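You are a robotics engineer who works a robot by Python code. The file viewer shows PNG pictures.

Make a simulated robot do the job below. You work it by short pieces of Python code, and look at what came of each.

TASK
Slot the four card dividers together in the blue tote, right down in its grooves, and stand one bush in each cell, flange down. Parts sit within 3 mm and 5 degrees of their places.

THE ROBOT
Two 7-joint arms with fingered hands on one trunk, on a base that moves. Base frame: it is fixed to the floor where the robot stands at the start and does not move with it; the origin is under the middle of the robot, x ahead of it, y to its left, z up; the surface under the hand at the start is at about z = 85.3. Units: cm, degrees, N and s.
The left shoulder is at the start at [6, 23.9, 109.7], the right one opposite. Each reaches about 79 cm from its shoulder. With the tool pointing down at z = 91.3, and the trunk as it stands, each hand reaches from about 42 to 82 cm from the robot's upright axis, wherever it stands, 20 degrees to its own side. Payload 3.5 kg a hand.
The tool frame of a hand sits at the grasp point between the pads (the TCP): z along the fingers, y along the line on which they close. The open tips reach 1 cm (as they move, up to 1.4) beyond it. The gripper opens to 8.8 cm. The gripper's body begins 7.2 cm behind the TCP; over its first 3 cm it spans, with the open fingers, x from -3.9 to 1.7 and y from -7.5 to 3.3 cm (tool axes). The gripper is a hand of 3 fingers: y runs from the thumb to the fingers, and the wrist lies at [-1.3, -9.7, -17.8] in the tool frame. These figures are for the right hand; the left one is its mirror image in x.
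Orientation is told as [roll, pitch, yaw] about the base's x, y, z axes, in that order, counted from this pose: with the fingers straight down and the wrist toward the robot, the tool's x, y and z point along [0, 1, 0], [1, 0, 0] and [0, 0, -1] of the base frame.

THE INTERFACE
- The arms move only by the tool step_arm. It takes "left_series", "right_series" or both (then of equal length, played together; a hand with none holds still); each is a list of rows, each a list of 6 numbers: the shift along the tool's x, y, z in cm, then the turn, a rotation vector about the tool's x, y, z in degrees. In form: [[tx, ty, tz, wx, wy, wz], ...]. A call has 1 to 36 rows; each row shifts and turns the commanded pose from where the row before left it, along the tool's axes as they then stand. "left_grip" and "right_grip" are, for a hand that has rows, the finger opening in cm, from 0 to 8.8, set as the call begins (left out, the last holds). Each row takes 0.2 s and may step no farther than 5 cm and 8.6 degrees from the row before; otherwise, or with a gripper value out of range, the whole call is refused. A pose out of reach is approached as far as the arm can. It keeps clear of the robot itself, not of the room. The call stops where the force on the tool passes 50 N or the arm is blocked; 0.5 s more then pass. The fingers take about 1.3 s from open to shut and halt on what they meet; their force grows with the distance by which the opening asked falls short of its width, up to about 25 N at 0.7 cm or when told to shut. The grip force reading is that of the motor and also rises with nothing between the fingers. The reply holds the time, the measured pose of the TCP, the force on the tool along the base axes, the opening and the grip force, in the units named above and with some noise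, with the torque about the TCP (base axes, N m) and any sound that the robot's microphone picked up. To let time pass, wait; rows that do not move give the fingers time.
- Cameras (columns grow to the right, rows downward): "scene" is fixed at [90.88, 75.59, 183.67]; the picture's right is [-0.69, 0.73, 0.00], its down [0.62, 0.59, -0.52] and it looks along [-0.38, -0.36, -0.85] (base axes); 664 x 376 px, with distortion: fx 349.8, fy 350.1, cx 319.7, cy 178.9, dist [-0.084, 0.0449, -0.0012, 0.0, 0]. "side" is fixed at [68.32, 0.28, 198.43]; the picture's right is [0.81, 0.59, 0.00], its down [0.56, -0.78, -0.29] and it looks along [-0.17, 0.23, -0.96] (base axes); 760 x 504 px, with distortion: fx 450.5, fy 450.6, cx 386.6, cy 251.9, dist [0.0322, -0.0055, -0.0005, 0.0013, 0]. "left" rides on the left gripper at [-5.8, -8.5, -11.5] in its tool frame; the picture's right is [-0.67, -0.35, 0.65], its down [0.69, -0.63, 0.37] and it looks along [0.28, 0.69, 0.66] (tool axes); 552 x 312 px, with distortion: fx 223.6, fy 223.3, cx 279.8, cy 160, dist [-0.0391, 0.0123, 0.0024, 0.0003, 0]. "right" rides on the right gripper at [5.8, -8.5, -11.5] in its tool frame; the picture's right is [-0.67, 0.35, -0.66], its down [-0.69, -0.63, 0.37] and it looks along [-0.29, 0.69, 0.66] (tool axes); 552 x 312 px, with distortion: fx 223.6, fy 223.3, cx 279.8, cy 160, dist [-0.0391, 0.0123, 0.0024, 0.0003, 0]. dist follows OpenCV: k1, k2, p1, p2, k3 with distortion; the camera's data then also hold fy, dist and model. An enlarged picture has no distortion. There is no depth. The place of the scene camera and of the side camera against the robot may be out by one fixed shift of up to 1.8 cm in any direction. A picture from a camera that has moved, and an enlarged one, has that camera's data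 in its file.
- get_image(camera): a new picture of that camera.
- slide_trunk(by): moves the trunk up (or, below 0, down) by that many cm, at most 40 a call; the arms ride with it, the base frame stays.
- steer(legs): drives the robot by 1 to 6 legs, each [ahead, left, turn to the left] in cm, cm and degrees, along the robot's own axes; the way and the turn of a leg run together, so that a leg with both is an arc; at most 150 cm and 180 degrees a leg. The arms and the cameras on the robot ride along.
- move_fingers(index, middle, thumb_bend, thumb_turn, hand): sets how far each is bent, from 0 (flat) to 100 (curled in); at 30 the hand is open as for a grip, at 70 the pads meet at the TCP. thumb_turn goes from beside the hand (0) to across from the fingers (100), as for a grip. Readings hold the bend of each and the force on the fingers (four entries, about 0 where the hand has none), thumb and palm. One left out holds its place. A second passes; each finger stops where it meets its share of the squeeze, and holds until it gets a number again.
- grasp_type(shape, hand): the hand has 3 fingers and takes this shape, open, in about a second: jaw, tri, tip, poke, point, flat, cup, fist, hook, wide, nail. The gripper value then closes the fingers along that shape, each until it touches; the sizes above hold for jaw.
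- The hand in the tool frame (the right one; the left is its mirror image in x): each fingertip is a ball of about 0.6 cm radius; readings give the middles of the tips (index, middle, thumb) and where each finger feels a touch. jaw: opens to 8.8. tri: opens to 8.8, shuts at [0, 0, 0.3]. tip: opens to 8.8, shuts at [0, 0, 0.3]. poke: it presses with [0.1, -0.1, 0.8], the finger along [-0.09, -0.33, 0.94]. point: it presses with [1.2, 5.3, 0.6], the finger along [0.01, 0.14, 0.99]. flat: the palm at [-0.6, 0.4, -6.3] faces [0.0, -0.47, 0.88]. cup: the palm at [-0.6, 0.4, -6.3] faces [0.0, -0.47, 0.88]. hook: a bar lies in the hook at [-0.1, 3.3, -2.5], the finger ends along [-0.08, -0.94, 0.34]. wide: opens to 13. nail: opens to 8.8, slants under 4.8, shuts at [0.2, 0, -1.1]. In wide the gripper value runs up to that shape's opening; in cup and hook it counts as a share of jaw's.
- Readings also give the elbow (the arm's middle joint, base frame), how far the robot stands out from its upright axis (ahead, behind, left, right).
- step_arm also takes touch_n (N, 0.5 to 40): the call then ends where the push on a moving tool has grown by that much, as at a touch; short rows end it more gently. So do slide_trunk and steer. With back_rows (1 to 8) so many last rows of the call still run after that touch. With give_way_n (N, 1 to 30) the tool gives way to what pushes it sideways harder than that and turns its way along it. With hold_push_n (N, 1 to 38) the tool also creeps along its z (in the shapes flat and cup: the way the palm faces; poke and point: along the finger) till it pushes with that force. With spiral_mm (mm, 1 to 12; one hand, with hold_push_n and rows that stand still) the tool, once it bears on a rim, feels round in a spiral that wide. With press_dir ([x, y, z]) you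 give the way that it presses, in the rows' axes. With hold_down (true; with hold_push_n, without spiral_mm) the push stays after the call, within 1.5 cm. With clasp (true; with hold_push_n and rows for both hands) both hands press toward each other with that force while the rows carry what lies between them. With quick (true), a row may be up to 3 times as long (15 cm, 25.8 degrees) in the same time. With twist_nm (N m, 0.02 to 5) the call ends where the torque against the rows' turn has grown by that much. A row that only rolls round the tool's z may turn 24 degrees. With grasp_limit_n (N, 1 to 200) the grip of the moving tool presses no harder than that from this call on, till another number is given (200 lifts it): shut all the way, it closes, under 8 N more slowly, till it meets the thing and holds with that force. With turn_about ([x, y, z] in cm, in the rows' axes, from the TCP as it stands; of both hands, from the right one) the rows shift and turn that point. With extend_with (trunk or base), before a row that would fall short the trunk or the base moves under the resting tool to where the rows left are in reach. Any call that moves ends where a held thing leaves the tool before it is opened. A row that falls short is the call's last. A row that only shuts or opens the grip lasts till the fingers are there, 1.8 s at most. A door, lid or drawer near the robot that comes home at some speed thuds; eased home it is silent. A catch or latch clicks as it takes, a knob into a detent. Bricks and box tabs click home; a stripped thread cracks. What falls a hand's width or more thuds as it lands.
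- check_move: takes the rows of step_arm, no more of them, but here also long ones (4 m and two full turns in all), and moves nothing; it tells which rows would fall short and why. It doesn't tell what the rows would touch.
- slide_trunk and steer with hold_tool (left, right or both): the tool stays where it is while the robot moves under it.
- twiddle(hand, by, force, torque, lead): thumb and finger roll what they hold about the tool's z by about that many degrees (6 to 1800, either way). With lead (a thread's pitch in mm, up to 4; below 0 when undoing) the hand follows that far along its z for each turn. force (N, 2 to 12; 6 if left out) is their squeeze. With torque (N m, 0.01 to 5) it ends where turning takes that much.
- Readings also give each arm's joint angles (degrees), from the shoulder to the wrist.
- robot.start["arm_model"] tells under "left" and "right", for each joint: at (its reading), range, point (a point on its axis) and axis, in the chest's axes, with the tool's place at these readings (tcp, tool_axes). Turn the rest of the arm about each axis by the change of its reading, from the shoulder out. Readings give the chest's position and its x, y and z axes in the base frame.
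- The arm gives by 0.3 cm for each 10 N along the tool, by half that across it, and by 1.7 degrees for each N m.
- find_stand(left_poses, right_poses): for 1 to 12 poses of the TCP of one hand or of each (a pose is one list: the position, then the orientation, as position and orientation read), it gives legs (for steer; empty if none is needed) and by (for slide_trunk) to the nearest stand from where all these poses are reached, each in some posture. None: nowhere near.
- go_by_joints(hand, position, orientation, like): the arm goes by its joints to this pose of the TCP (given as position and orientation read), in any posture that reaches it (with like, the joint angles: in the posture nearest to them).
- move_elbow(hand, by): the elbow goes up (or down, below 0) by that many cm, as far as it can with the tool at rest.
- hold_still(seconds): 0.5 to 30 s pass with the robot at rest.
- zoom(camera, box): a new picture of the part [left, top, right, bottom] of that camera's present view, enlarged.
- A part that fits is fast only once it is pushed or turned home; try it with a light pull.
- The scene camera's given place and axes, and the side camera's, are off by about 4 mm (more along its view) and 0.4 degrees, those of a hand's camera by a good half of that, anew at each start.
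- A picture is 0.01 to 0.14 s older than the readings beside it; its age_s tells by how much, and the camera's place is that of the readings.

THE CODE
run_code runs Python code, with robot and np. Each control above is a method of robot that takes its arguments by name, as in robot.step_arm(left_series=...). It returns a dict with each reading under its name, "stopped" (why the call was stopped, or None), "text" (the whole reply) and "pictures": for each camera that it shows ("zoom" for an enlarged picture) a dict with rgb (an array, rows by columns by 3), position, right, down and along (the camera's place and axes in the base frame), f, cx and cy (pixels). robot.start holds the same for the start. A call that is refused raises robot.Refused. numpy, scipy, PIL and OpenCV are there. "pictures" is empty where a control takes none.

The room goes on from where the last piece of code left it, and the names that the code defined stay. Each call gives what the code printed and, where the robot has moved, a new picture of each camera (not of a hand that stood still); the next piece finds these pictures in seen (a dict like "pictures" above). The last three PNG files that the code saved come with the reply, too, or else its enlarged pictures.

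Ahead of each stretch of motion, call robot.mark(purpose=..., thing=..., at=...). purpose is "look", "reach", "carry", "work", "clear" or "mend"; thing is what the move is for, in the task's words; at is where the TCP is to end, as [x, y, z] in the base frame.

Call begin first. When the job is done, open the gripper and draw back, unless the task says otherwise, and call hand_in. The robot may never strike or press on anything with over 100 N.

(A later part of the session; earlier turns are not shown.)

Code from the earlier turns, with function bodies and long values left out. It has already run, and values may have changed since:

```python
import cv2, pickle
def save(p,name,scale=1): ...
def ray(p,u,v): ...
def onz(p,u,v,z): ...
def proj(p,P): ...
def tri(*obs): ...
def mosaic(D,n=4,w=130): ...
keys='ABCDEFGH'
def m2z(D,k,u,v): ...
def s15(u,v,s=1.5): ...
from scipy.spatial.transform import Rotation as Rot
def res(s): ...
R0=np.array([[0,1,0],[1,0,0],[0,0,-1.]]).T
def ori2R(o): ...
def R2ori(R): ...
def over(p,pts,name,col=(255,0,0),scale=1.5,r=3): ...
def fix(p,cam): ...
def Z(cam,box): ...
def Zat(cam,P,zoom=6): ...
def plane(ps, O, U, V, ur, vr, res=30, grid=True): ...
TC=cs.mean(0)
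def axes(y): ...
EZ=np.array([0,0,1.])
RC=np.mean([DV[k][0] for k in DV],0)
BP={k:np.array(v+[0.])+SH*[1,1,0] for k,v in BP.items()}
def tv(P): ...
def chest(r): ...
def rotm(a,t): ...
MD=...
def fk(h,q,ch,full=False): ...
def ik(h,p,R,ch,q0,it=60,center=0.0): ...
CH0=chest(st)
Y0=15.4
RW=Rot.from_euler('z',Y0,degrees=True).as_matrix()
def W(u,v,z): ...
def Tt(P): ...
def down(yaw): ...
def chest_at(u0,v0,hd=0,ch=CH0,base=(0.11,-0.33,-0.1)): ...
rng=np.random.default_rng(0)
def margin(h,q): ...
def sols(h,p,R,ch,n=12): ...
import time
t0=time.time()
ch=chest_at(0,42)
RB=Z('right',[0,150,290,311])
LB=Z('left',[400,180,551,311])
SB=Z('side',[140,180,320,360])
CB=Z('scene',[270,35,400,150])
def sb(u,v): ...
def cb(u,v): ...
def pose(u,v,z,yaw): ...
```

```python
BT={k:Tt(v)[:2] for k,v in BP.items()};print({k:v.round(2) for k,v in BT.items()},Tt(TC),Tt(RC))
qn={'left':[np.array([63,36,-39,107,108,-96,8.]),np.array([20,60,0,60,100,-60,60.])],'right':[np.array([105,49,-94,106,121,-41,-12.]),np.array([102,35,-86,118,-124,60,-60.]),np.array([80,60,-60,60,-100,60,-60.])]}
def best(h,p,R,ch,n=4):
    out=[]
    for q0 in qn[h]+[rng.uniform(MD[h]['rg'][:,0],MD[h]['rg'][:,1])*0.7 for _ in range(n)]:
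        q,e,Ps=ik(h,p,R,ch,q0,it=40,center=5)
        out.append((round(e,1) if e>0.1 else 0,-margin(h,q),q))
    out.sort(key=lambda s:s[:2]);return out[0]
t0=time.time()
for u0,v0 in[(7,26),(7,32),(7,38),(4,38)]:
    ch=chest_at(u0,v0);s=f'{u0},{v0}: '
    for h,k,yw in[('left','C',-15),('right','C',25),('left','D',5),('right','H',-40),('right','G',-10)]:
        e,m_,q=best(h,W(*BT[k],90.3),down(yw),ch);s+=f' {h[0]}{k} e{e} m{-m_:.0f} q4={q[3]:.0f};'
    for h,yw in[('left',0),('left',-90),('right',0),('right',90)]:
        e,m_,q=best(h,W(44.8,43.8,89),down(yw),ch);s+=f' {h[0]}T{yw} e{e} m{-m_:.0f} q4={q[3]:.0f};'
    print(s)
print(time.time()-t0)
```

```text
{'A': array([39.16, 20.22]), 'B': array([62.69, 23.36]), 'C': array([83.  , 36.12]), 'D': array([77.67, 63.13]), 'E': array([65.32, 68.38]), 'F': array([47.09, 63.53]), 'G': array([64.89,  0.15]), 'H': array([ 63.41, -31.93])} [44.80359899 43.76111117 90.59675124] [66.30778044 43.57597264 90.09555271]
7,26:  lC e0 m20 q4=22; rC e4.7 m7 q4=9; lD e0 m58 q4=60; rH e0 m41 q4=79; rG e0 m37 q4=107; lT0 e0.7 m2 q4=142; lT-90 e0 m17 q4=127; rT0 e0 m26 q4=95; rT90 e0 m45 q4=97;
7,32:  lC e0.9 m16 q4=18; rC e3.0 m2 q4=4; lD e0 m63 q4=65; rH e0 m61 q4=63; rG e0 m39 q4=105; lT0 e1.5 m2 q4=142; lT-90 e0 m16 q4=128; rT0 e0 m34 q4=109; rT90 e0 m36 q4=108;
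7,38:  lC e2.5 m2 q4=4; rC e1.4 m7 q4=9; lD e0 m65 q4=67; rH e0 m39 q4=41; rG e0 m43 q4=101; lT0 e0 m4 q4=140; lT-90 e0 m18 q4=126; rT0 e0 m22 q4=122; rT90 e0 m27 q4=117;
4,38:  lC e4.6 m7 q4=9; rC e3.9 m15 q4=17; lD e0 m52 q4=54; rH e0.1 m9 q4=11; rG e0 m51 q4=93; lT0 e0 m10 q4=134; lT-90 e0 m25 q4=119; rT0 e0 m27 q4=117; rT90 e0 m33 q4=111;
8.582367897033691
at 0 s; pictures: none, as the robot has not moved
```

```python
def frame(z,y):
    z=np.array(z,float);z/=np.linalg.norm(z);y=np.array(y,float);y-=z*(y@z);y/=np.linalg.norm(y)
    return RW@np.stack([np.cross(y,z),y,z],1)
ch=chest_at(0,0)
for h,s in(('left',-1),('right',1)):
  for roll in(0,45,90):
    for el in(0,30):
      e_=np.radians(el)*(1 if h=='left' else -1)
      z=np.array([0,s*np.cos(e_),np.sin(e_)]);up=np.array([0,-s*np.sin(e_),np.cos(e_)])
      y=np.cos(np.radians(roll))*np.array([1,0,0])+np.sin(np.radians(roll))*up
      S=sols(h,W(50,0,112),frame(z,y),ch,8)
      print(h,roll,el,len(S));seen_=[]
      for m_,q,Ps in S:
            sg=(q[5]>0,q[4]>0)
            if sg in seen_: continue
            seen_.append(sg);print('      ',round(m_),q.round(0),'elbow',Tt(Ps[3]).round(0))
```

```text
left 0 0 4
       19 [ 54.  42. -25. 125.  55. -45. 126.] elbow [30. 40. 95.]
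       13 [  47.   20.  -10.  124. -151.   67. -107.] elbow [28. 30. 88.]
left 0 30 4
       24 [ 34.   3. -10. 120.  63. -36.  89.] elbow [21. 24. 82.]
       23 [  65.   53.  -58.  121.  -45.  -39. -120.] elbow [ 31.  42. 101.]
left 45 0 6
       29 [ 49.  38. -28. 115. 104.  -6.  11.] elbow [28. 38. 92.]
       29 [ 51.  42. -32. 115.   9.   1. 105.] elbow [29. 40. 94.]
       29 [  52.   44.  -33.  115. -124.   -2. -120.] elbow [29. 40. 94.]
left 45 30 3
       38 [ 49.  31. -41. 106.  54.  40.  41.] elbow [29. 35. 90.]
       37 [  98.   47. -106.  107.  -41. -106. -100.] elbow [ 37.  35. 112.]
       13 [ 33. -10.  -5. 105. -66.  35. 138.] elbow [20. 17. 82.]
left 90 0 6
       49 [ 55.  34. -29.  95. -19.  47.  70.] elbow [31. 36. 93.]
       43 [ 102.   55. -104.   96.   48.   84.    5.] elbow [ 35.  38. 115.]
       41 [  73.   52.  -61.   96. -123.  -56. -119.] elbow [ 33.  40. 103.]
       26 [ 48.   3.   3.  95. 138. -70. -42.] elbow [28. 22. 86.]
left 90 30 7
       52 [  63.   32.  -53.   85. -112.  -81. -120.] elbow [33. 33. 95.]
       46 [ 54.  23. -37.  85.   7.  71.  29.] elbow [31. 30. 90.]
       5 [ 46. -18.  13.  84. 157. -81. -60.] elbow [24. 13. 86.]
       4 [ 46. -19.  14.  84. -71.  82.  74.] elbow [24. 12. 86.]
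right 0 0 3
       19 [ 46.  -1.   4. 125.  71. -87.  99.] elbow [ 27. -20.  86.]
       10 [  61.   56.  -37.  125. -154.   34.  -55.] elbow [ 30. -43. 101.]
right 0 30 6
       23 [  63.   14.   -2.  121.   84. -118.  116.] elbow [ 34. -25.  93.]
       21 [ 115.   73.  -86.  123. -130.   32.  -58.] elbow [ 29. -42. 123.]
       14 [ 152.   63. -133.  123.   -3.  -14. -148.] elbow [ 25. -36. 134.]
       5 [ 158.   58. -142.  122.  142.   17.   56.] elbow [ 24. -34. 136.]
right 45 0 5
       29 [  51.   45.  -33.  115. -132.   -3. -110.] elbow [ 29. -40.  94.]
       29 [ 51.  45. -33. 115.  47.   3.  68.] elbow [ 29. -40.  94.]
right 45 30 3
       26 [ 128.   70. -116.  118.  -72.  -28. -126.] elbow [ 29. -41. 126.]
       26 [ 99.  73. -80. 118. 113.   6.  22.] elbow [ 30. -44. 117.]
right 90 0 5
       48 [ 61.  45. -42.  96.   6.  49.  51.] elbow [ 32. -38.  97.]
       23 [ 48.   6.   2.  95. 141. -68. -44.] elbow [ 28. -23.  86.]
right 90 30 6
       45 [ 66.  47. -31.  99. -51.  48. 110.] elbow [ 33. -39. 101.]
       35 [ 58.  12.   5.  98. 123. -89. -10.] elbow [ 33. -25.  91.]
       23 [  96.   66.  -79.  100. -141.  -44.  -98.] elbow [ 33. -42. 115.]
at 0 s; pictures: none, as the robot has not moved
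```

```python
S={'r':dict(robot.start)}
def cur(h):
    r=S['r'];return np.array(r[h+'_position'],float),ori2R(r[h+'_orientation'])
def torows(p0,Ra,poses):
    rows=[]
    for p,R in poses:
        rows.append([float(x) for x in np.r_[Ra.T@(p-p0),np.degrees(Rot.from_matrix(Ra.T@R).as_rotvec())]]);p0,Ra=p,R
    return rows
def virt(stand,poses):
    # poses for a planned stand -> same poses relative to the robot as it stands now
    bx,by,bh=S['r']['robot x, y, heading'];Rb=Rot.from_euler('z',bh,degrees=True).as_matrix()
    Rn=Rot.from_euler('z',Y0+(stand[2] if len(stand)>2 else 0),degrees=True).as_matrix();o=W(stand[0],stand[1],0)
    M=Rb@Rn.T
    return [(M@(p-o)+[bx,by,0],M@R) for p,R in poses]
def chk(h,poses,stand=None):
    if stand is not None: poses=virt(stand,poses)
    t=robot.check_move(**{h+'_series':torows(*cur(h),poses)})['text']
    return '\n'.join(l for l in t.split('\n') if 'fingertips' not in l)
def P(u,v,z,yaw): return (W(u,v,z),down(yaw))
for stand in[(7,38),(3,40),(0,42)]:
    print(stand)
    print(' L:',chk('left',[P(68.5,46,98,0),P(68.5,46,89.3,0),P(68.5,46,98,0),P(44.8,46,98,0),P(44.8,46,89.3,0),P(44.8,46,98,0),P(59.7,46,98,0),P(59.7,46,89.3,0),P(59.7,46,98,0),P(46.8,38.5,98,-90),P(46.8,38.5,89.3,-90),P(46.8,38.5,98,-90),P(73,46,98,0),P(73,46,89.3,0),P(73,46,98,0),P(46.8,49,98,-90),P(46.8,49,89.3,-90)],stand))
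    print(' R:',chk('right',[P(68.5,41,98,0),P(68.5,41,89.3,0),P(68.5,41,98,0),P(44.8,41,98,0),P(44.8,41,89.3,0),P(44.8,41,98,0),P(59.7,41,98,0),P(59.7,41,89.3,0),P(59.7,41,98,0),P(46.8,38.5,98,90),P(46.8,38.5,89.3,90),P(46.8,38.5,98,90),P(73,41,98,0),P(73,41,89.3,0),P(73,41,98,0),P(46.8,49,98,90),P(46.8,49,89.3,90)],stand))
```

```text
(7, 38)
 L: left hand would fall short: row 4, 5, 6, 7 (row 4: the arm would meet the other arm; short by 12.1 cm and 0.0 degrees; another posture of the arm reaches the last pose; with extend_with the robot looks for a place from which the rows are in reach)
 R: right hand would fall short: row 10, 11, 12, 13, 16, 17 (row 10: joint 7 at its end (1 is at the shoulder); short by 2.9 cm and 19.0 degrees; another posture of the arm reaches the last pose; with extend_with the robot looks for a place from which the rows are in reach)
(3, 40)
 L: left hand would fall short: row 4, 5, 6, 7 (row 4: the arm would meet the other arm; short by 11.9 cm and 0.0 degrees; another posture of the arm reaches the last pose; with extend_with the robot looks for a place from which the rows are in reach)
 R: right hand would fall short: row 10, 11, 12, 13, 16, 17 (row 10: joint 7 at its end (1 is at the shoulder); short by 4.1 cm and 29.0 degrees; another posture of the arm reaches the last pose; with extend_with the robot looks for a place from which the rows are in reach)
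(0, 42)
 L: left hand would fall short: row 4, 5, 6, 7 (row 4: the arm would meet the robot's body; short by 10.3 cm and 0.0 degrees; another posture of the arm reaches the last pose; with extend_with the robot looks for a place from which the rows are in reach)
 R: right hand would fall short: row 10, 11, 12, 13, 16, 17 (row 10: joint 7 at its end (1 is at the shoulder); short by 5.1 cm and 35.0 degrees; another posture of the arm reaches the last pose; with extend_with the robot looks for a place from which the rows are in reach)
at 0 s; pictures: scene, side
```

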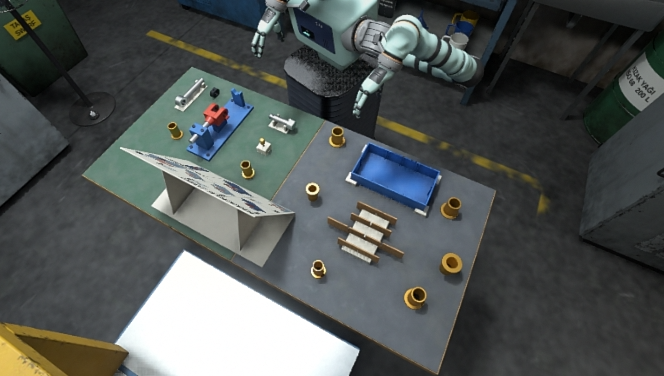

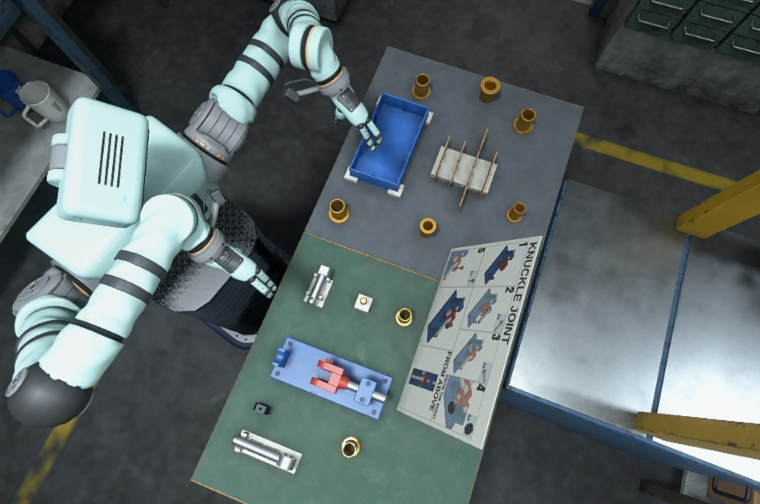

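```python
from scipy.spatial.transform import Slerp
def interp(a,b,t):
    return a[0]+(b[0]-a[0])*t, a[1]@Rot.from_rotvec(Rot.from_matrix(a[1].T@b[1]).as_rotvec()*t).as_matrix()
def pdist(a,b): return np.linalg.norm(a[0]-b[0]),np.degrees(Rot.from_matrix(a[1].T@b[1]).magnitude())
def sim(h,poses,stand=None,q=None,ch=None,center=0,pr=True):
    ch=ch or chest(S['r'])
    q=np.array(S['r'][h+'_joint angles'] if q is None else q,float)
    if stand is not None: poses=virt(stand,poses)
    a=fk(h,q,ch);bx,by,bh=S['r']['robot x, y, heading'];Rb=Rot.from_euler('z',bh,degrees=True).as_matrix()
    for i,b in enumerate(poses):
        d,an=pdist(a,b);n=int(max(d/3,an/6))+1;zm=999;em=0
        for k in range(1,n+1):
            q,e,Ps=ik(h,*interp(a,b,k/n),ch,q,it=12,center=center);zm=min(zm,Ps[3][2]);em=max(em,e)
        a=b
        if pr: print('  ',i+1,q.round(0),'e%.1f'%em,'elbow',(Rb.T@(Ps[3]-[bx,by,0])).round(0),'zmin %.0f'%zm)
    return q
stand=(5,38)
LP=[P(59.7,46,98,0),P(59.7,46,89.3,0),P(59.7,46,98,0),P(46.8,38.5,98,-90),P(46.8,38.5,89.3,-90),P(46.8,38.5,98,-90),P(73,46,98,0),P(73,46,89.3,0),P(73,46,98,0),P(46.8,49,98,-90),P(46.8,49,89.3,-90)]
RP=[P(68.5,41,98,0),P(68.5,41,89.3,0),P(68.5,41,98,0),P(44.8,41,98,0),P(44.8,41,89.3,0),P(44.8,41,98,0),P(50,15,105,0),P(64,41,98,0),P(64,41,89.3,0),P(64,41,98,0),(W(55,36,112),frame([0,1,0],[1,0,0]))]
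for c in(0,2):
    print('left');sim('left',LP,stand,center=c);print('right');sim('right',RP,stand,center=c)
print(chk('right',RP,stand))
```

```text
left
   1 [-64. 145. 101. 115.  82. -71.  98.] e15.2 elbow [ 26.  42. 122.] zmin 114
   2 [-64. 145.  76. 119.  66. -52. 106.] e18.1 elbow [ 27.  43. 121.] zmin 121
   3 [-64. 145. 100. 115.  82. -71.  98.] e18.1 elbow [ 26.  42. 122.] zmin 121
   4 [-64. 145.  97. 119. 125. -42. -12.] e14.2 elbow [ 26.  42. 122.] zmin 122
   5 [-64. 145.  83. 122. 113. -27. -17.] e13.5 elbow [ 27.  43. 121.] zmin 121
   6 [-64. 145.  98. 119. 124. -43. -12.] e12.7 elbow [ 26.  42. 122.] zmin 122
   7 [-64. 145.  98. 101.  74. -51.  82.] e22.9 elbow [ 26.  42. 122.] zmin 122
   8 [-64. 145.  74. 104.  60. -35.  94.] e25.7 elbow [ 27.  43. 121.] zmin 121
   9 [-64. 145.  98. 101.  74. -51.  82.] e25.7 elbow [ 26.  42. 122.] zmin 121
   10 [-64. 143.  82. 110. 149. -55. -30.] e21.5 elbow [ 26.  43. 121.] zmin 121
   11 [-64. 145.  67. 115. 144. -34. -45.] e1.7 elbow [ 27.  43. 121.] zmin 121
right
   1 [ 113.   29.  -87.   71. -132.   82. -131.] e0.0 elbow [ 39. -23. 118.] zmin 118
   2 [ 105.   26.  -89.   71. -138.   76. -124.] e0.0 elbow [ 39. -22. 113.] zmin 113
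   3 [ 113.   29.  -87.   71. -132.   82. -131.] e0.0 elbow [ 39. -23. 118.] zmin 115
   4 [ 123.   37.  -86.  124. -140.  105.  -97.] e0.0 elbow [ 37. -25. 124.] zmin 119
   5 [ 114.   31.  -95.  124. -152.  102.  -88.] e0.0 elbow [ 39. -23. 119.] zmin 119
   6 [ 123.   37.  -86.  124. -140.  105.  -97.] e0.0 elbow [ 37. -25. 124.] zmin 120
   7 [ 118.   94.  -85.  134. -124.   86. -135.] e0.0 elbow [ 20. -49. 123.] zmin 123
   8 [ 115.   34.  -88.   85. -135.   86. -123.] e0.0 elbow [ 38. -25. 119.] zmin 119
   9 [ 106.   30.  -91.   85. -142.   81. -115.] e0.0 elbow [ 39. -24. 114.] zmin 114
   10 [ 115.   34.  -88.   85. -134.   86. -123.] e0.0 elbow [ 38. -25. 120.] zmin 116
   11 [  57.   57.  -32.  126. -147.   33.  -62.] e0.0 elbow [ 29. -44. 100.] zmin 100
left
   1 [-64. 145.  89. 116.  82. -65.  99.] e8.2 elbow [ 27.  42. 122.] zmin 114
   2 [-64. 145.  88. 118.  68. -59. 103.] e17.0 elbow [ 27.  42. 122.] zmin 122
   3 [-64. 145.  87. 116.  82. -63.  99.] e13.3 elbow [ 27.  42. 122.] zmin 122
   4 [-64. 145.  99. 119. 124. -43. -11.] e11.8 elbow [ 26.  42. 122.] zmin 122
   5 [-64. 145.  82. 122. 114. -26. -18.] e11.7 elbow [ 27.  43. 121.] zmin 121
   6 [-64. 145.  98. 119. 125. -43. -12.] e12.4 elbow [ 26.  42. 122.] zmin 122
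   7 [-64. 145.  98. 101.  74. -51.  82.] e22.9 elbow [ 26.  42. 122.] zmin 122
   8 [-64. 145.  74. 104.  60. -35.  94.] e25.7 elbow [ 27.  43. 121.] zmin 121
   9 [-64. 145.  98. 101.  74. -51.  82.] e25.7 elbow [ 26.  42. 122.] zmin 121
   10 [-62. 144.  80. 110. 150. -54. -31.] e21.5 elbow [ 26.  43. 122.] zmin 121
   11 [-64. 145.  67. 115. 144. -34. -45.] e1.7 elbow [ 27.  43. 121.] zmin 121
right
   1 [ 118.   29.  -96.   71. -123.   75. -127.] e0.0 elbow [ 38. -22. 120.] zmin 120
   2 [ 112.   26. -101.   71. -127.   68. -117.] e0.0 elbow [ 39. -21. 116.] zmin 116
   3 [ 121.   29. -100.   71. -118.   72. -126.] e0.0 elbow [ 38. -21. 121.] zmin 118
   4 [ 136.   36.  -98.  124. -128.   87.  -86.] e0.0 elbow [ 34. -23. 129.] zmin 123
   5 [ 128.   28. -107.  124. -140.   85.  -74.] e0.0 elbow [ 36. -20. 125.] zmin 125
   6 [ 137.   36. -100.  124. -126.   85.  -85.] e0.0 elbow [ 33. -23. 130.] zmin 127
   7 [ 134.   93. -103.  133. -121.   80. -132.] e0.0 elbow [ 19. -48. 125.] zmin 125
   8 [ 123.   33.  -99.   85. -123.   76. -117.] e0.0 elbow [ 37. -23. 123.] zmin 123
   9 [ 116.   29. -104.   85. -130.   69. -107.] e0.0 elbow [ 39. -22. 119.] zmin 119
   10 [ 124.   33. -102.   85. -121.   73. -116.] e0.0 elbow [ 37. -23. 124.] zmin 120
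   11 [  62.   62.  -39.  126. -154.   28.  -48.] e0.0 elbow [ 29. -45. 103.] zmin 103
every row is in reach
at 0 s; pictures: scene, side
```

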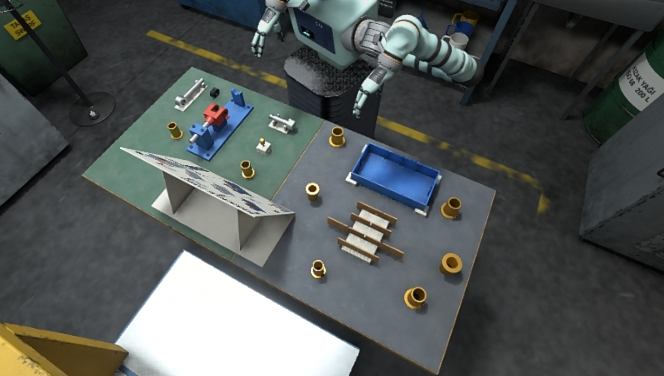

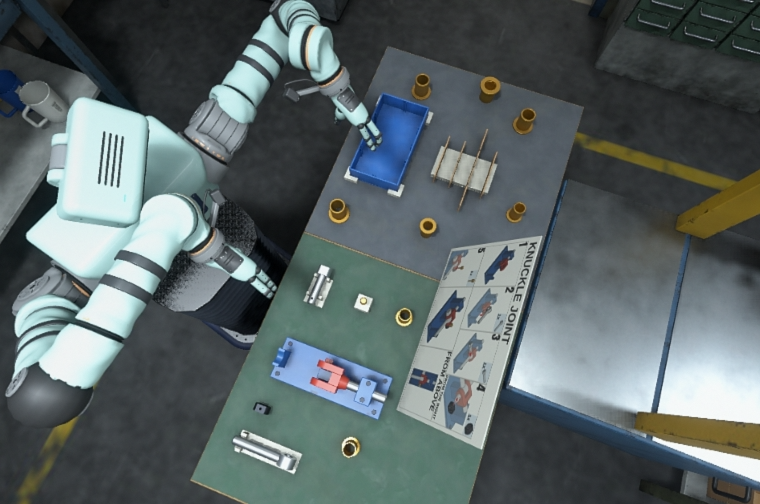

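```python
for stand in[(7,38),(7,40),(8,40),(6,36)]:
    print(stand)
    print(' H:',chk('right',[P(55,-10,100,-30),P(*BT['H'],98,-45),P(*BT['H'],90.2,-45)],stand))
    print(' C:',chk('right',[P(70,35,100,10),P(*BT['C'],95,15),P(*BT['C'],90.2,15)],stand))
    print(' Cl:',chk('left',[P(70,45,100,-10),P(*BT['C'],95,-20),P(*BT['C'],90.2,-20)],stand))
    print(' A:',chk('right',[P(45,25,100,10),P(*BT['A'],98,30),P(*BT['A'],90.2,30)],stand))
```

```text
(7, 38)
 H: right hand would fall short: row 1, 2, 3 (row 1: the arm would meet the robot's body; short by 53.6 cm and 28.0 degrees; another posture of the arm reaches the last pose; with extend_with the robot looks for a place from which the rows are in reach)
 C: right hand would fall short: row 2, 3 (row 2: joint 7 at its end (1 is at the shoulder); short by 2.2 cm and 1.0 degrees; the last pose is in reach with the trunk moved by -5.0 cm; with extend_with the robot looks for a place from which the rows are in reach)
 Cl: left hand would fall short: row 2, 3 (row 2: the arm is stretched; short by 2.9 cm and 2.0 degrees; the last pose is in reach with the trunk moved by -10.0 cm; with extend_with the robot looks for a place from which the rows are in reach)
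 A: right hand would fall short: row 1, 2, 3 (row 1: joint 4 at its end (1 is at the shoulder); short by 4.9 cm and 2.0 degrees; the last pose is in reach with the trunk moved by 10.0 cm; with extend_with the robot looks for a place from which the rows are in reach)
(7, 40)
 H: right hand would fall short: row 1, 2, 3 (row 1: the arm would meet the robot's body; short by 55.6 cm and 28.0 degrees; another posture of the arm reaches the last pose; with extend_with the robot looks for a place from which the rows are in reach)
 C: right hand would fall short: row 2, 3 (row 2: joint 7 at its end (1 is at the shoulder); short by 2.1 cm and 1.0 degrees; the last pose is in reach with the trunk moved by -15.0 cm; with extend_with the robot looks for a place from which the rows are in reach)
 Cl: left hand would fall short: row 2, 3 (row 2: the arm is stretched; short by 3.6 cm and 2.0 degrees; the last pose is in reach with the trunk moved by -10.0 cm; with extend_with the robot looks for a place from which the rows are in reach)
 A: right hand would fall short: row 1, 2, 3 (row 1: the arm would meet the robot's body; short by 21.6 cm and 11.0 degrees; the last pose is in reach with the trunk moved by 10.0 cm; with extend_with the robot looks for a place from which the rows are in reach)
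(8, 40)
 H: right hand would fall short: row 1, 2, 3 (row 1: the arm would meet the robot's body; short by 55.5 cm and 28.0 degrees; another posture of the arm reaches the last pose; with extend_with the robot looks for a place from which the rows are in reach)
 C: right hand would fall short: row 2, 3 (row 2: joint 7 at its end (1 is at the shoulder); short by 1.0 cm and 0.0 degrees; another posture of the arm reaches the last pose; with extend_with the robot looks for a place from which the rows are in reach)
 Cl: left hand would fall short: row 2, 3 (row 2: the arm is stretched; short by 2.6 cm and 2.0 degrees; the last pose is in reach with the trunk moved by -10.0 cm; with extend_with the robot looks for a place from which the rows are in reach)
 A: right hand would fall short: row 1, 2, 3 (row 1: the arm would meet the robot's body; short by 21.5 cm and 11.0 degrees; the last pose is in reach with the trunk moved by 15.0 cm; with extend_with the robot looks for a place from which the rows are in reach)
(6, 36)
 H: every row is in reach
 C: right hand would fall short: row 2, 3 (row 2: joint 7 at its end (1 is at the shoulder); short by 3.5 cm and 1.0 degrees; the last pose is in reach with the trunk moved by -10.0 cm; with extend_with the robot looks for a place from which the rows are in reach)
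 Cl: left hand would fall short: row 2, 3 (row 2: the arm is stretched; short by 3.1 cm and 2.0 degrees; the last pose is in reach with the trunk moved by -10.0 cm; with extend_with the robot looks for a place from which the rows are in reach)
 A: right hand would fall short: row 2, 3 (row 2: joint 4, 5 at its end (1 is at the shoulder); short by 7.8 cm and 20.0 degrees; the last pose is in reach with the trunk moved by 10.0 cm; with extend_with the robot looks for a place from which the rows are in reach)
at 0 s; pictures: scene, side
```

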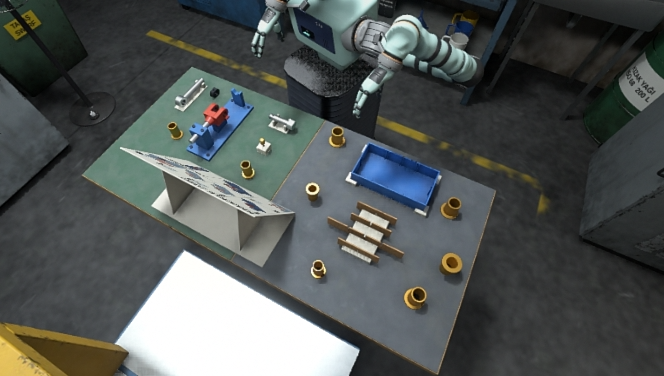

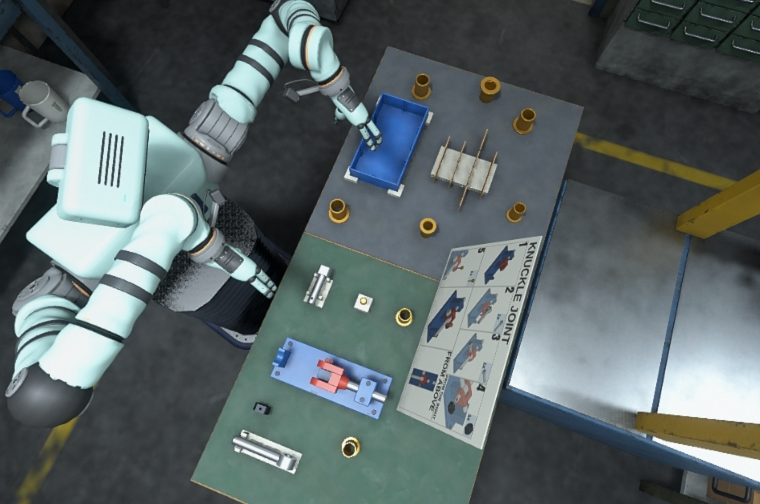

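```python
def show(r,hs=('left','right')):
    S['r']={**S['r'],**r}
    print('t',r.get('time'),'stopped',r.get('stopped'))
    for h in hs:
        p,R=cur(h);print(' ',h,'uvz',Tt(p).round(2),'ori',R2ori(RW.T@R).round(1),'F',(RW.T@r[h+'_contact_force']).round(1),'w',r[h+'_grip_width'],r[h+'_gripper_force'],'q',np.round(r[h+'_joint angles']).astype(int).tolist(),'elb',Tt(r[h+'_elbow']).round(0))
    known=('time','left_','right_','trunk travel','robot x','stands out','chest ','stopped')
    for l in r['text'].split('\n'):
        if not l.startswith(known): print('  >>',l)
    return r
def leg(u0,v0,hd=0):
    bx,by,bh=S['r']['robot x, y, heading'];d=Rot.from_euler('z',-bh,degrees=True).as_matrix()@(W(u0,v0,0)-[bx,by,0]);t=np.radians(Y0+hd-bh)
    if abs(t)>1e-3:
        V=np.array([[np.sin(t),-(1-np.cos(t))],[1-np.cos(t),np.sin(t)]])/t;d=np.linalg.solve(V,d[:2])
    return [float(d[0]),float(d[1]),float(np.degrees(t))]
def mark(purpose,thing,at): robot.mark(purpose=purpose,thing=thing,at=[round(float(x),1) for x in at])
lg=leg(0,40);print(lg)
mark('reach','long card divider',W(68.5,41,89.3))
r=show(robot.steer(legs=[lg]))
print(r['robot x, y, heading'],Tt([*r['robot x, y, heading'][:2],0]),r['chest position'],r['chest axes'])
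```

```text
[-5.475810521025164, 40.09850461767673, 15.5]
t 3.0 stopped None
  left uvz [ 31.75  80.72 111.36] ori [-0.2  0.1  0.3] F [ 0.5  0.2 -0.3] w 8.77 0.1 q [-32, 87, 87, 128, 138, -112, 69] elb [  2.  94. 112.]
  right uvz [ 34.7   44.   112.18] ori [-1.2  1.5 -1.3] F [-0.8  0.2 -0.2] w 8.75 0.0 q [140, 42, -74, 118, -120, 116, -110] elb [ 31.  15. 133.]
[-10.84, 39.03, 15.8] [-0.08613892 40.50727194  0.        ] [-7.87, 40.29, 109.82] [[0.9427, 0.2652, -0.2025], [-0.2713, 0.9625, -0.0027], [0.1942, 0.0575, 0.9793]]
at 3 s; pictures: scene, right, left, side
```

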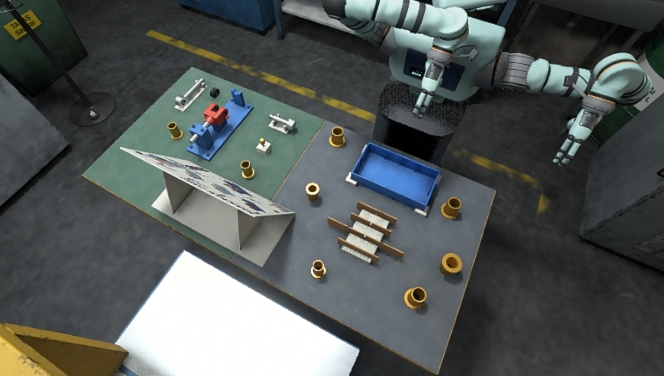

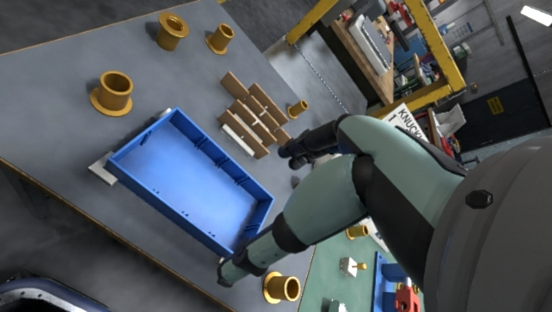

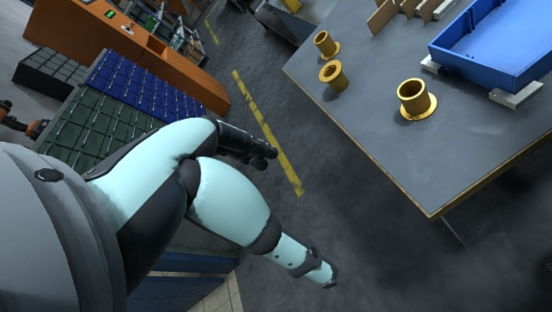

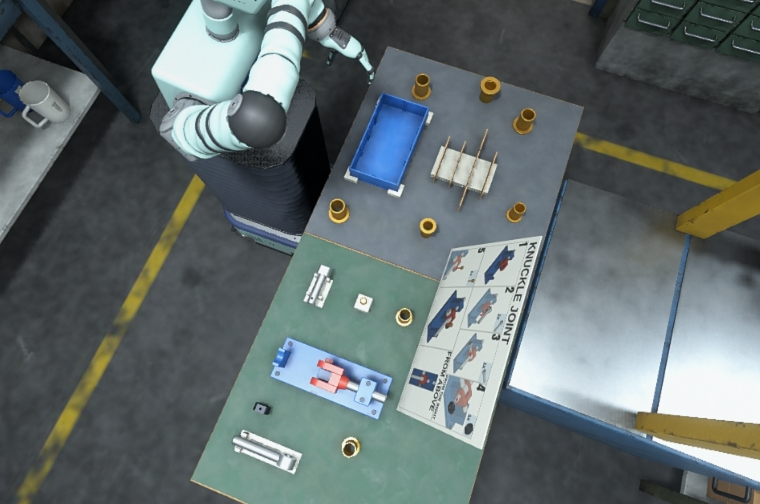

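```python
TY=15.34;TU,TV=axes(TY);TC0=TC.copy();TC=TC0+TU*0.03-TV*0.055;TC[2]=0
def tp(u,v,z): return TC+TU*u+TV*v+EZ*z
ZR=90.62;ZF=85.67;GV=5.26
def tote_segs():
    s=[]
    for a,b in((6.85,12.45),(6.5,12.1)):
        c=[tp(-a,-b,ZR),tp(a,-b,ZR),tp(a,b,ZR),tp(-a,b,ZR)];s+=[(c[i],c[(i+1)%4]) for i in range(4)]
    for sg in(-1,1):
        for d in(-.45,.45):
            for g in(-GV,0,GV): s+=[(tp(sg*6.5,g+d,ZR),tp(sg*6.1,g+d,ZR))]
            s+=[(tp(d,sg*12.1,ZR),tp(d,sg*11.7,ZR))]
    return s
def card_segs(c,ax,up,L,H=4.4,t=0.3,slots=(0,),sdir=1):
    # c: middle of the card; sdir=+1 slots open toward up
    n=np.cross(ax,up);s=[]
    for k in(-t/2,t/2):
        q=[c+ax*a*L/2+up*b*H/2+n*k for a,b in((-1,-1),(1,-1),(1,1),(-1,1))];s+=[(q[i],q[(i+1)%4]) for i in range(4)]
        for g in slots:
            for d in(-.2,.2): s+=[(c+ax*(g+d)+n*k,c+ax*(g+d)+up*sdir*H/2+n*k)]
    return s
def circ(c,r,n=EZ,N=36):
    a=np.cross(n,[0.3,0.9,0.1]);a/=np.linalg.norm(a);b=np.cross(n,a)
    q=[c+r*(a*np.cos(t)+b*np.sin(t)) for t in np.linspace(0,2*np.pi,N+1)];return list(zip(q[:-1],q[1:]))
def draw(p,segs,scale=2,col=(255,0,0),im=None):
    if im is None: im=cv2.resize(p['rgb'],None,fx=scale,fy=scale,interpolation=cv2.INTER_CUBIC).copy()
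    for a,b in segs:
        if min((a-p['position'])@p['along'],(b-p['position'])@p['along'])<1: continue
        q=(proj(p,np.linspace(a,b,6))+.5)*scale-.5
        if np.abs(q).max()>2e4: continue
        cv2.polylines(im,[(q*16).round().astype(np.int32)],False,col,1,cv2.LINE_AA,4)
    return im
RU,RV=axes(15.35)
DC={k:RC*[1,1,0]+RU*du+RV*0.05+EZ*87.85 for k,du in(('d1',-6.62),('d2',-2.19),('L',2.23),('d3',6.65))}
def rack_segs(ks=('d1','d2','L','d3')):
    s=[]
    for k in ks: s+=card_segs(DC[k],RV,EZ,24.0 if k=='L' else 12.8,slots=(-GV,0,GV) if k=='L' else (0,),sdir=1 if k in('L','d2') else -1)
    return s
def bush_segs(ks):
    s=[]
    for k in ks:
        big=k in'ADEF';s+=circ(BP[k]+EZ*90.98,(2.8 if big else 2.1) if k in'BE' else (2.0 if big else 1.52))
    return s
A1=Z('right',[80,60,300,270]);A2=Z('right',[140,0,330,170]);A3=Z('left',[300,0,551,135])
sg=tote_segs()+rack_segs()+bush_segs(keys)
save(draw(A1,sg,2.5),'a.png');save(draw(A2,sg,2.5),'b.png');save(draw(A3,sg,2.5),'c.png')
```

```text
at 3 s; pictures: a.png, b.png, c.png
```

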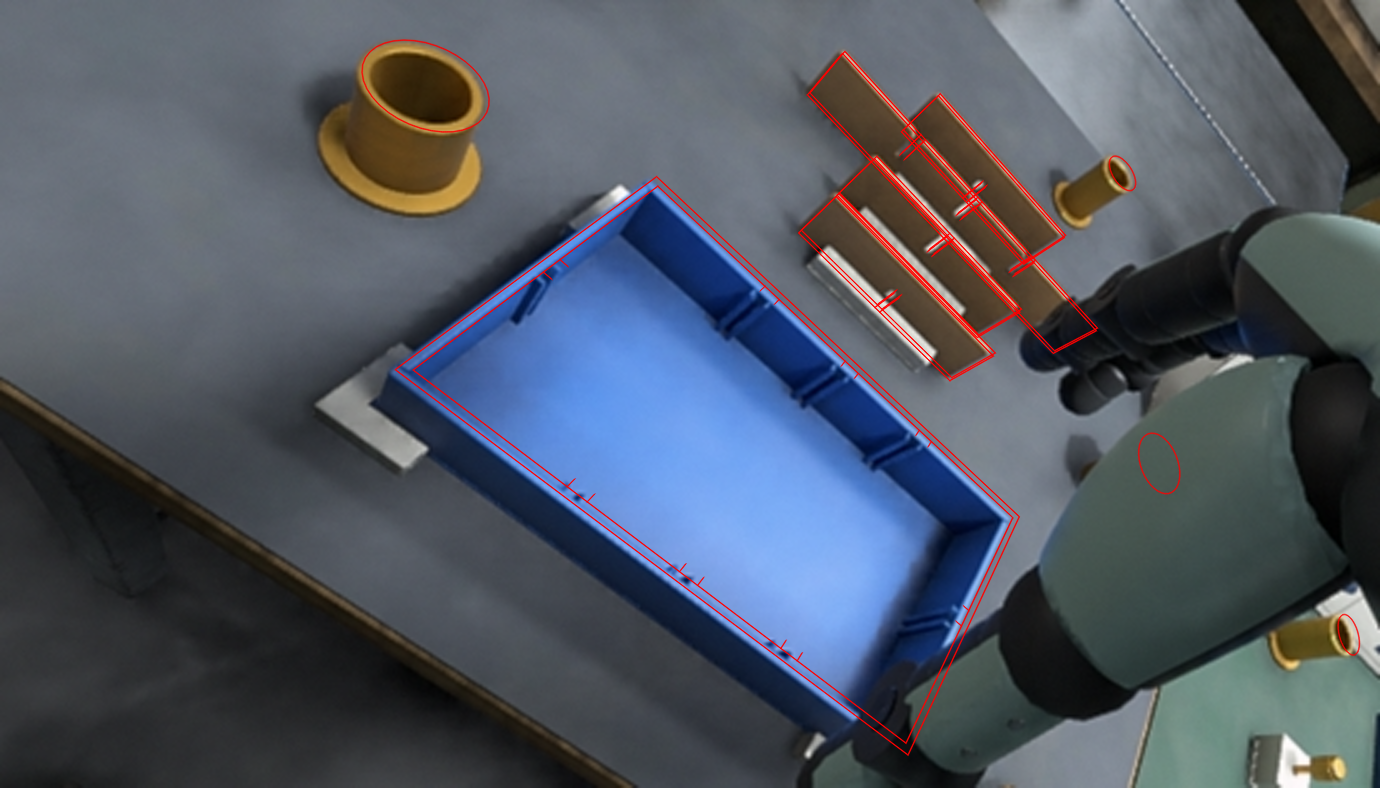

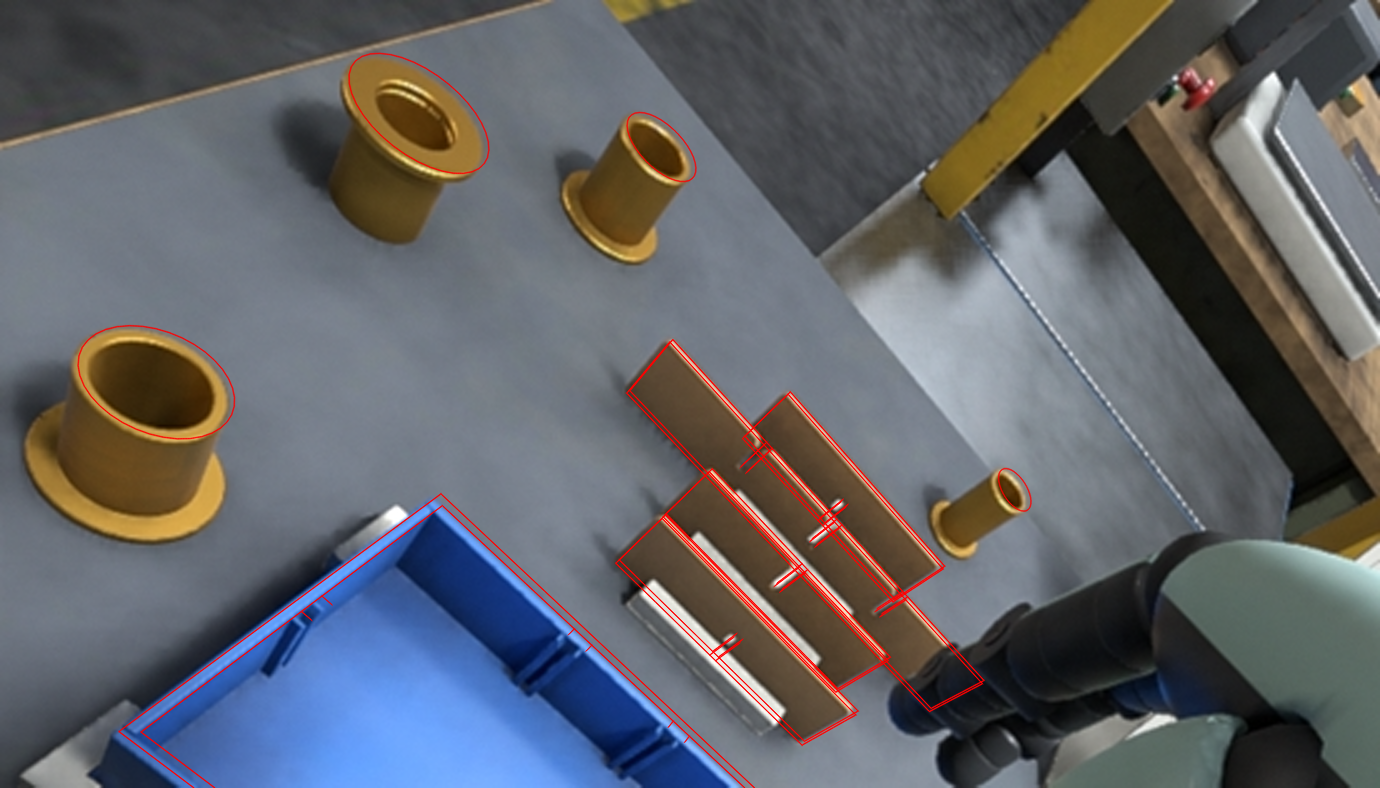

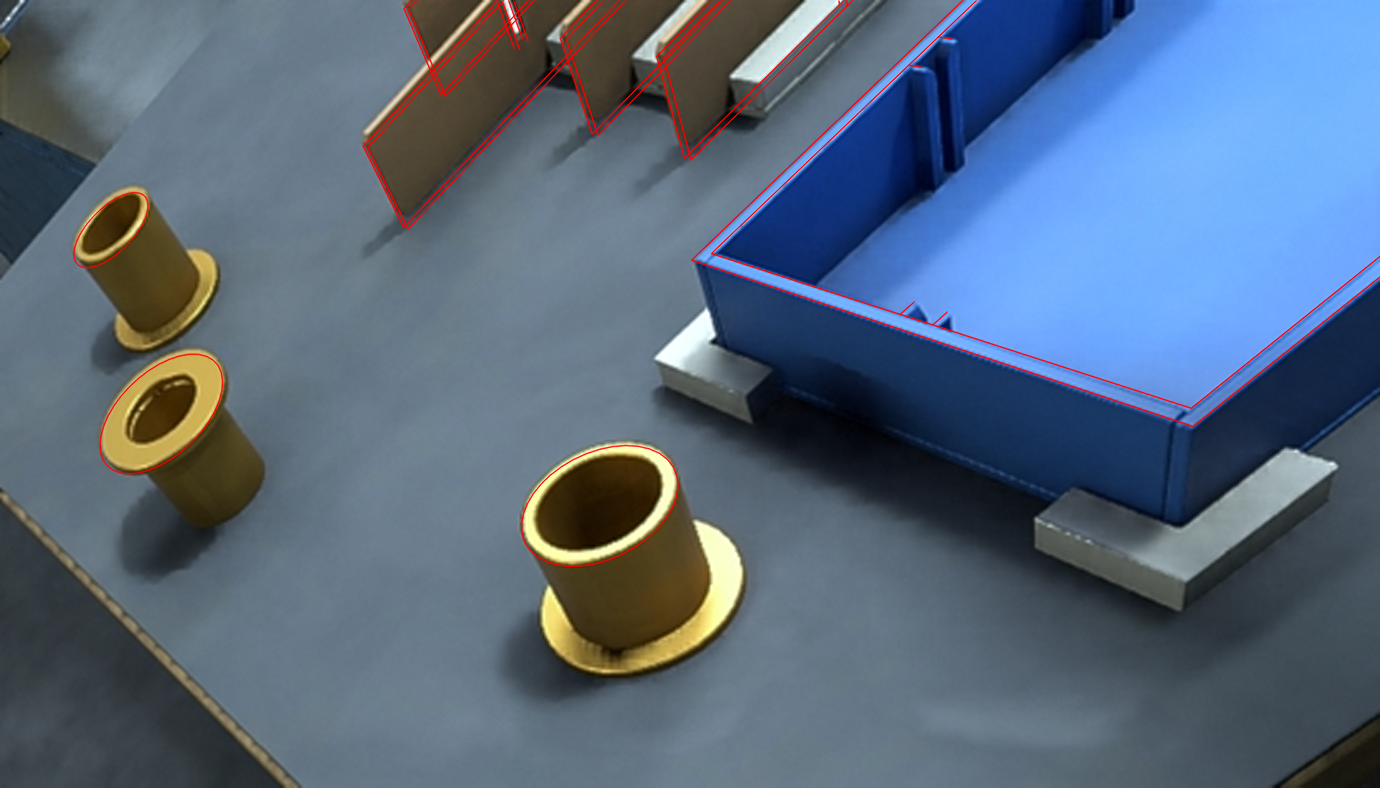

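```python
def dense(wps,blend=4.0):
    # wps: list of (p,R); corners rounded, orientation eased along the way
    n=len(wps);out=[]
    L=[max(pdist(wps[i],wps[i+1])[0],pdist(wps[i],wps[i+1])[1]*0.55,1e-6) for i in range(n-1)]
    bl=[0]+[min(blend if np.isscalar(blend) else blend[i-1],L[i-1]*(0.5 if i>1 else 0.8),L[i]*(0.5 if i<n-2 else 0.8)) for i in range(1,n-1)]+[0]
    for i in range(n-1):
        t0,t1=bl[i]/L[i],1-bl[i+1]/L[i]
        out+=[interp(wps[i],wps[i+1],t) for t in np.linspace(t0,t1,max(2,int(L[i]*2)))]
        if i<n-2 and bl[i+1]>0:
            a=interp(wps[i],wps[i+1],t1);c=interp(wps[i+1],wps[i+2],bl[i+1]/L[i+1]);b=wps[i+1]
            out+=[interp(interp(a,b,t),interp(b,c,t),t) for t in np.linspace(0,1,14)[1:-1]]
    return out
def plan(wps,v=4.0,w=7.0,blend=4.0,N=None,ramp=2.0):
    D=dense(wps,blend);c=[0]
    for a,b in zip(D[:-1],D[1:]):
        d,an=pdist(a,b);c.append(c[-1]+max(d/v,an/w,1e-9))
    c=np.array(c);T=c[-1]
    if N is None: N=max(2,int(np.ceil(T+ramp)))
    k=np.arange(N)+0.5;sp=np.minimum(1,np.minimum(k,N-k)/ramp);s=np.cumsum(sp)/sp.sum()*T
    out=[]
    for x in s:
        i=min(np.searchsorted(c,x-1e-9),len(D)-1);i=max(i,1);out.append(interp(D[i-1],D[i],np.clip((x-c[i-1])/(c[i]-c[i-1]),0,1)))
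    return out
CMD={}
def startpose(h):
    m=cur(h)
    if h in CMD:
        d,a=pdist(m,CMD[h])
        if d<0.35 and a<1.2: return CMD[h]
    return m
def go(left=None,right=None,v=4.0,w=7.0,blend=4.0,dry=False,check=True,hold=0,usecmd=False,**kw):
    pl={};st_={}
    for h,wp in(('left',left),('right',right)):
        if wp is not None: st_[h]=startpose(h) if usecmd else cur(h);pl[h]=plan([st_[h]]+list(wp),v,w,blend)
    N=max(len(x) for x in pl.values())
    for h,wp in(('left',left),('right',right)):
        if wp is not None and len(pl[h])<N: pl[h]=plan([st_[h]]+list(wp),v,w,blend,N=N)
    ser={h+'_series':torows(*st_[h],pl[h])+[[0.]*6]*hold for h in pl}
    if check or dry:
        t=robot.check_move(**ser)['text'];t='\n'.join(l for l in t.split('\n') if 'fingertips' not in l)
        if dry or 'fall short' in t:
            print('CHECK',N,'rows:',t)
            if not dry: raise RuntimeError('not moved')
            return
    r=robot.step_arm(**ser,**kw)
    for h in pl:
        if r['stopped'] is None: CMD[h]=pl[h][-1]
        else: CMD.pop(h,None)
    return show(r,list(pl))
def at(p,yaw,z=None):
    p=np.array(p,float)
    if z is not None:p[2]=z
    return (p,Rot.from_euler('z',yaw,degrees=True).as_matrix()@R0)
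gL=DC['L']-RV*2.45
mark('reach','long card divider',at(gL,15.35,89.2)[0])
r=go(right=[at(gL-RU*3,15.35,99),at(gL,15.35,96),at(gL,15.35,92.5)],right_grip=2.4)
print('target',Tt(at(gL,15.35,92.5)[0]),r['right_fingertips'],r['right_bend'])
```

```text
t 6.0 stopped None
  right uvz [68.48 40.99 92.54] ori [ 0.  -0.1  0.1] F [-0.2  0.1  1.1] w 2.43 0.2 q [107, 26, -88, 59, -130, 73, -136] elb [ 39.  18. 114.]
  >> right joints allow a turn about the tool's z of: [40.0, -30.0]
target [68.53568519 41.17402751 92.5       ] [[0.45, 1.8, 0.34], [-0.86, 1.83, 0.34], [0.03, -1.87, 0.17]] [60.0, 59.0, 60.0, 100.0]
at 6 s; pictures: scene, right, side
```

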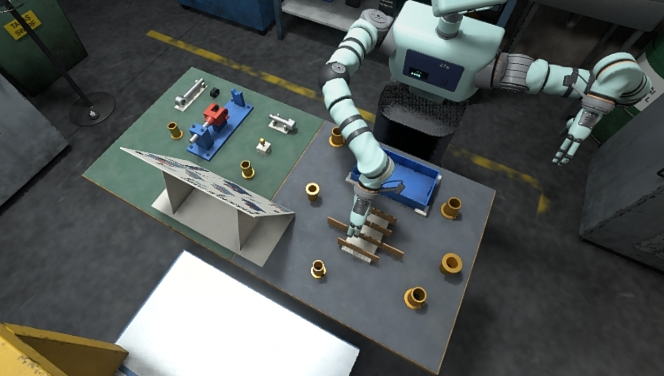

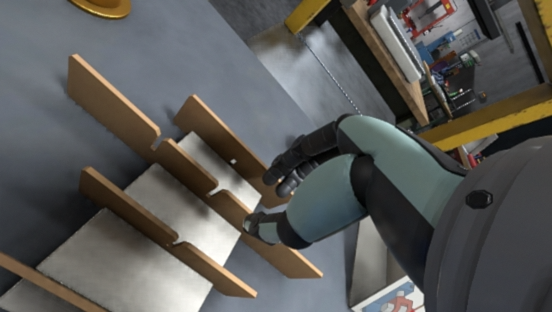

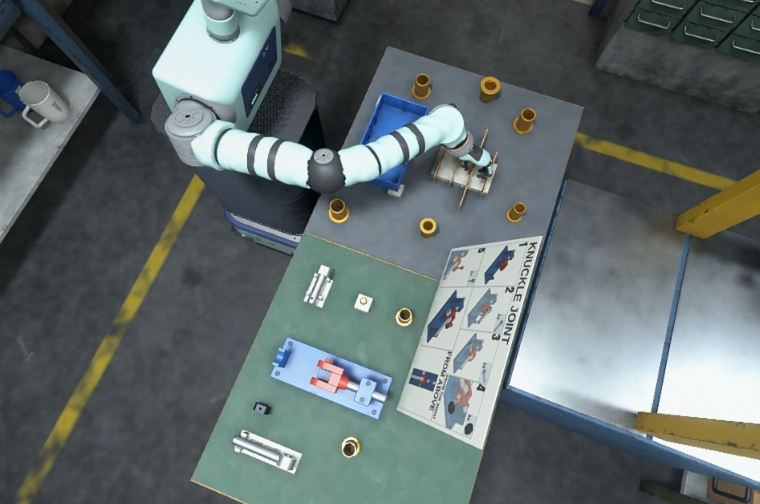

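```python
def tipsW(h):
    p,R=cur(h);return p+np.array(S['r'][h+'_fingertips'])@R.T
def tip_segs(h,p): 
    s=[]
    for t in tipsW(h):
        d=t-p['position'];s+=circ(t,0.6,d/np.linalg.norm(d),16)
    return s
c=cur('right')[0]
a=Zat('side',c);b=Zat('scene',c);d=Z('right',[60,60,380,300])
for p,n in((a,'a'),(b,'b'),(d,'c')):
    im=draw(p,rack_segs(),2);im=draw(p,tip_segs('right',p),2,(0,255,0),im);save(im,n+'.png')
```

```text
at 6 s; pictures: a.png, b.png, c.png
```

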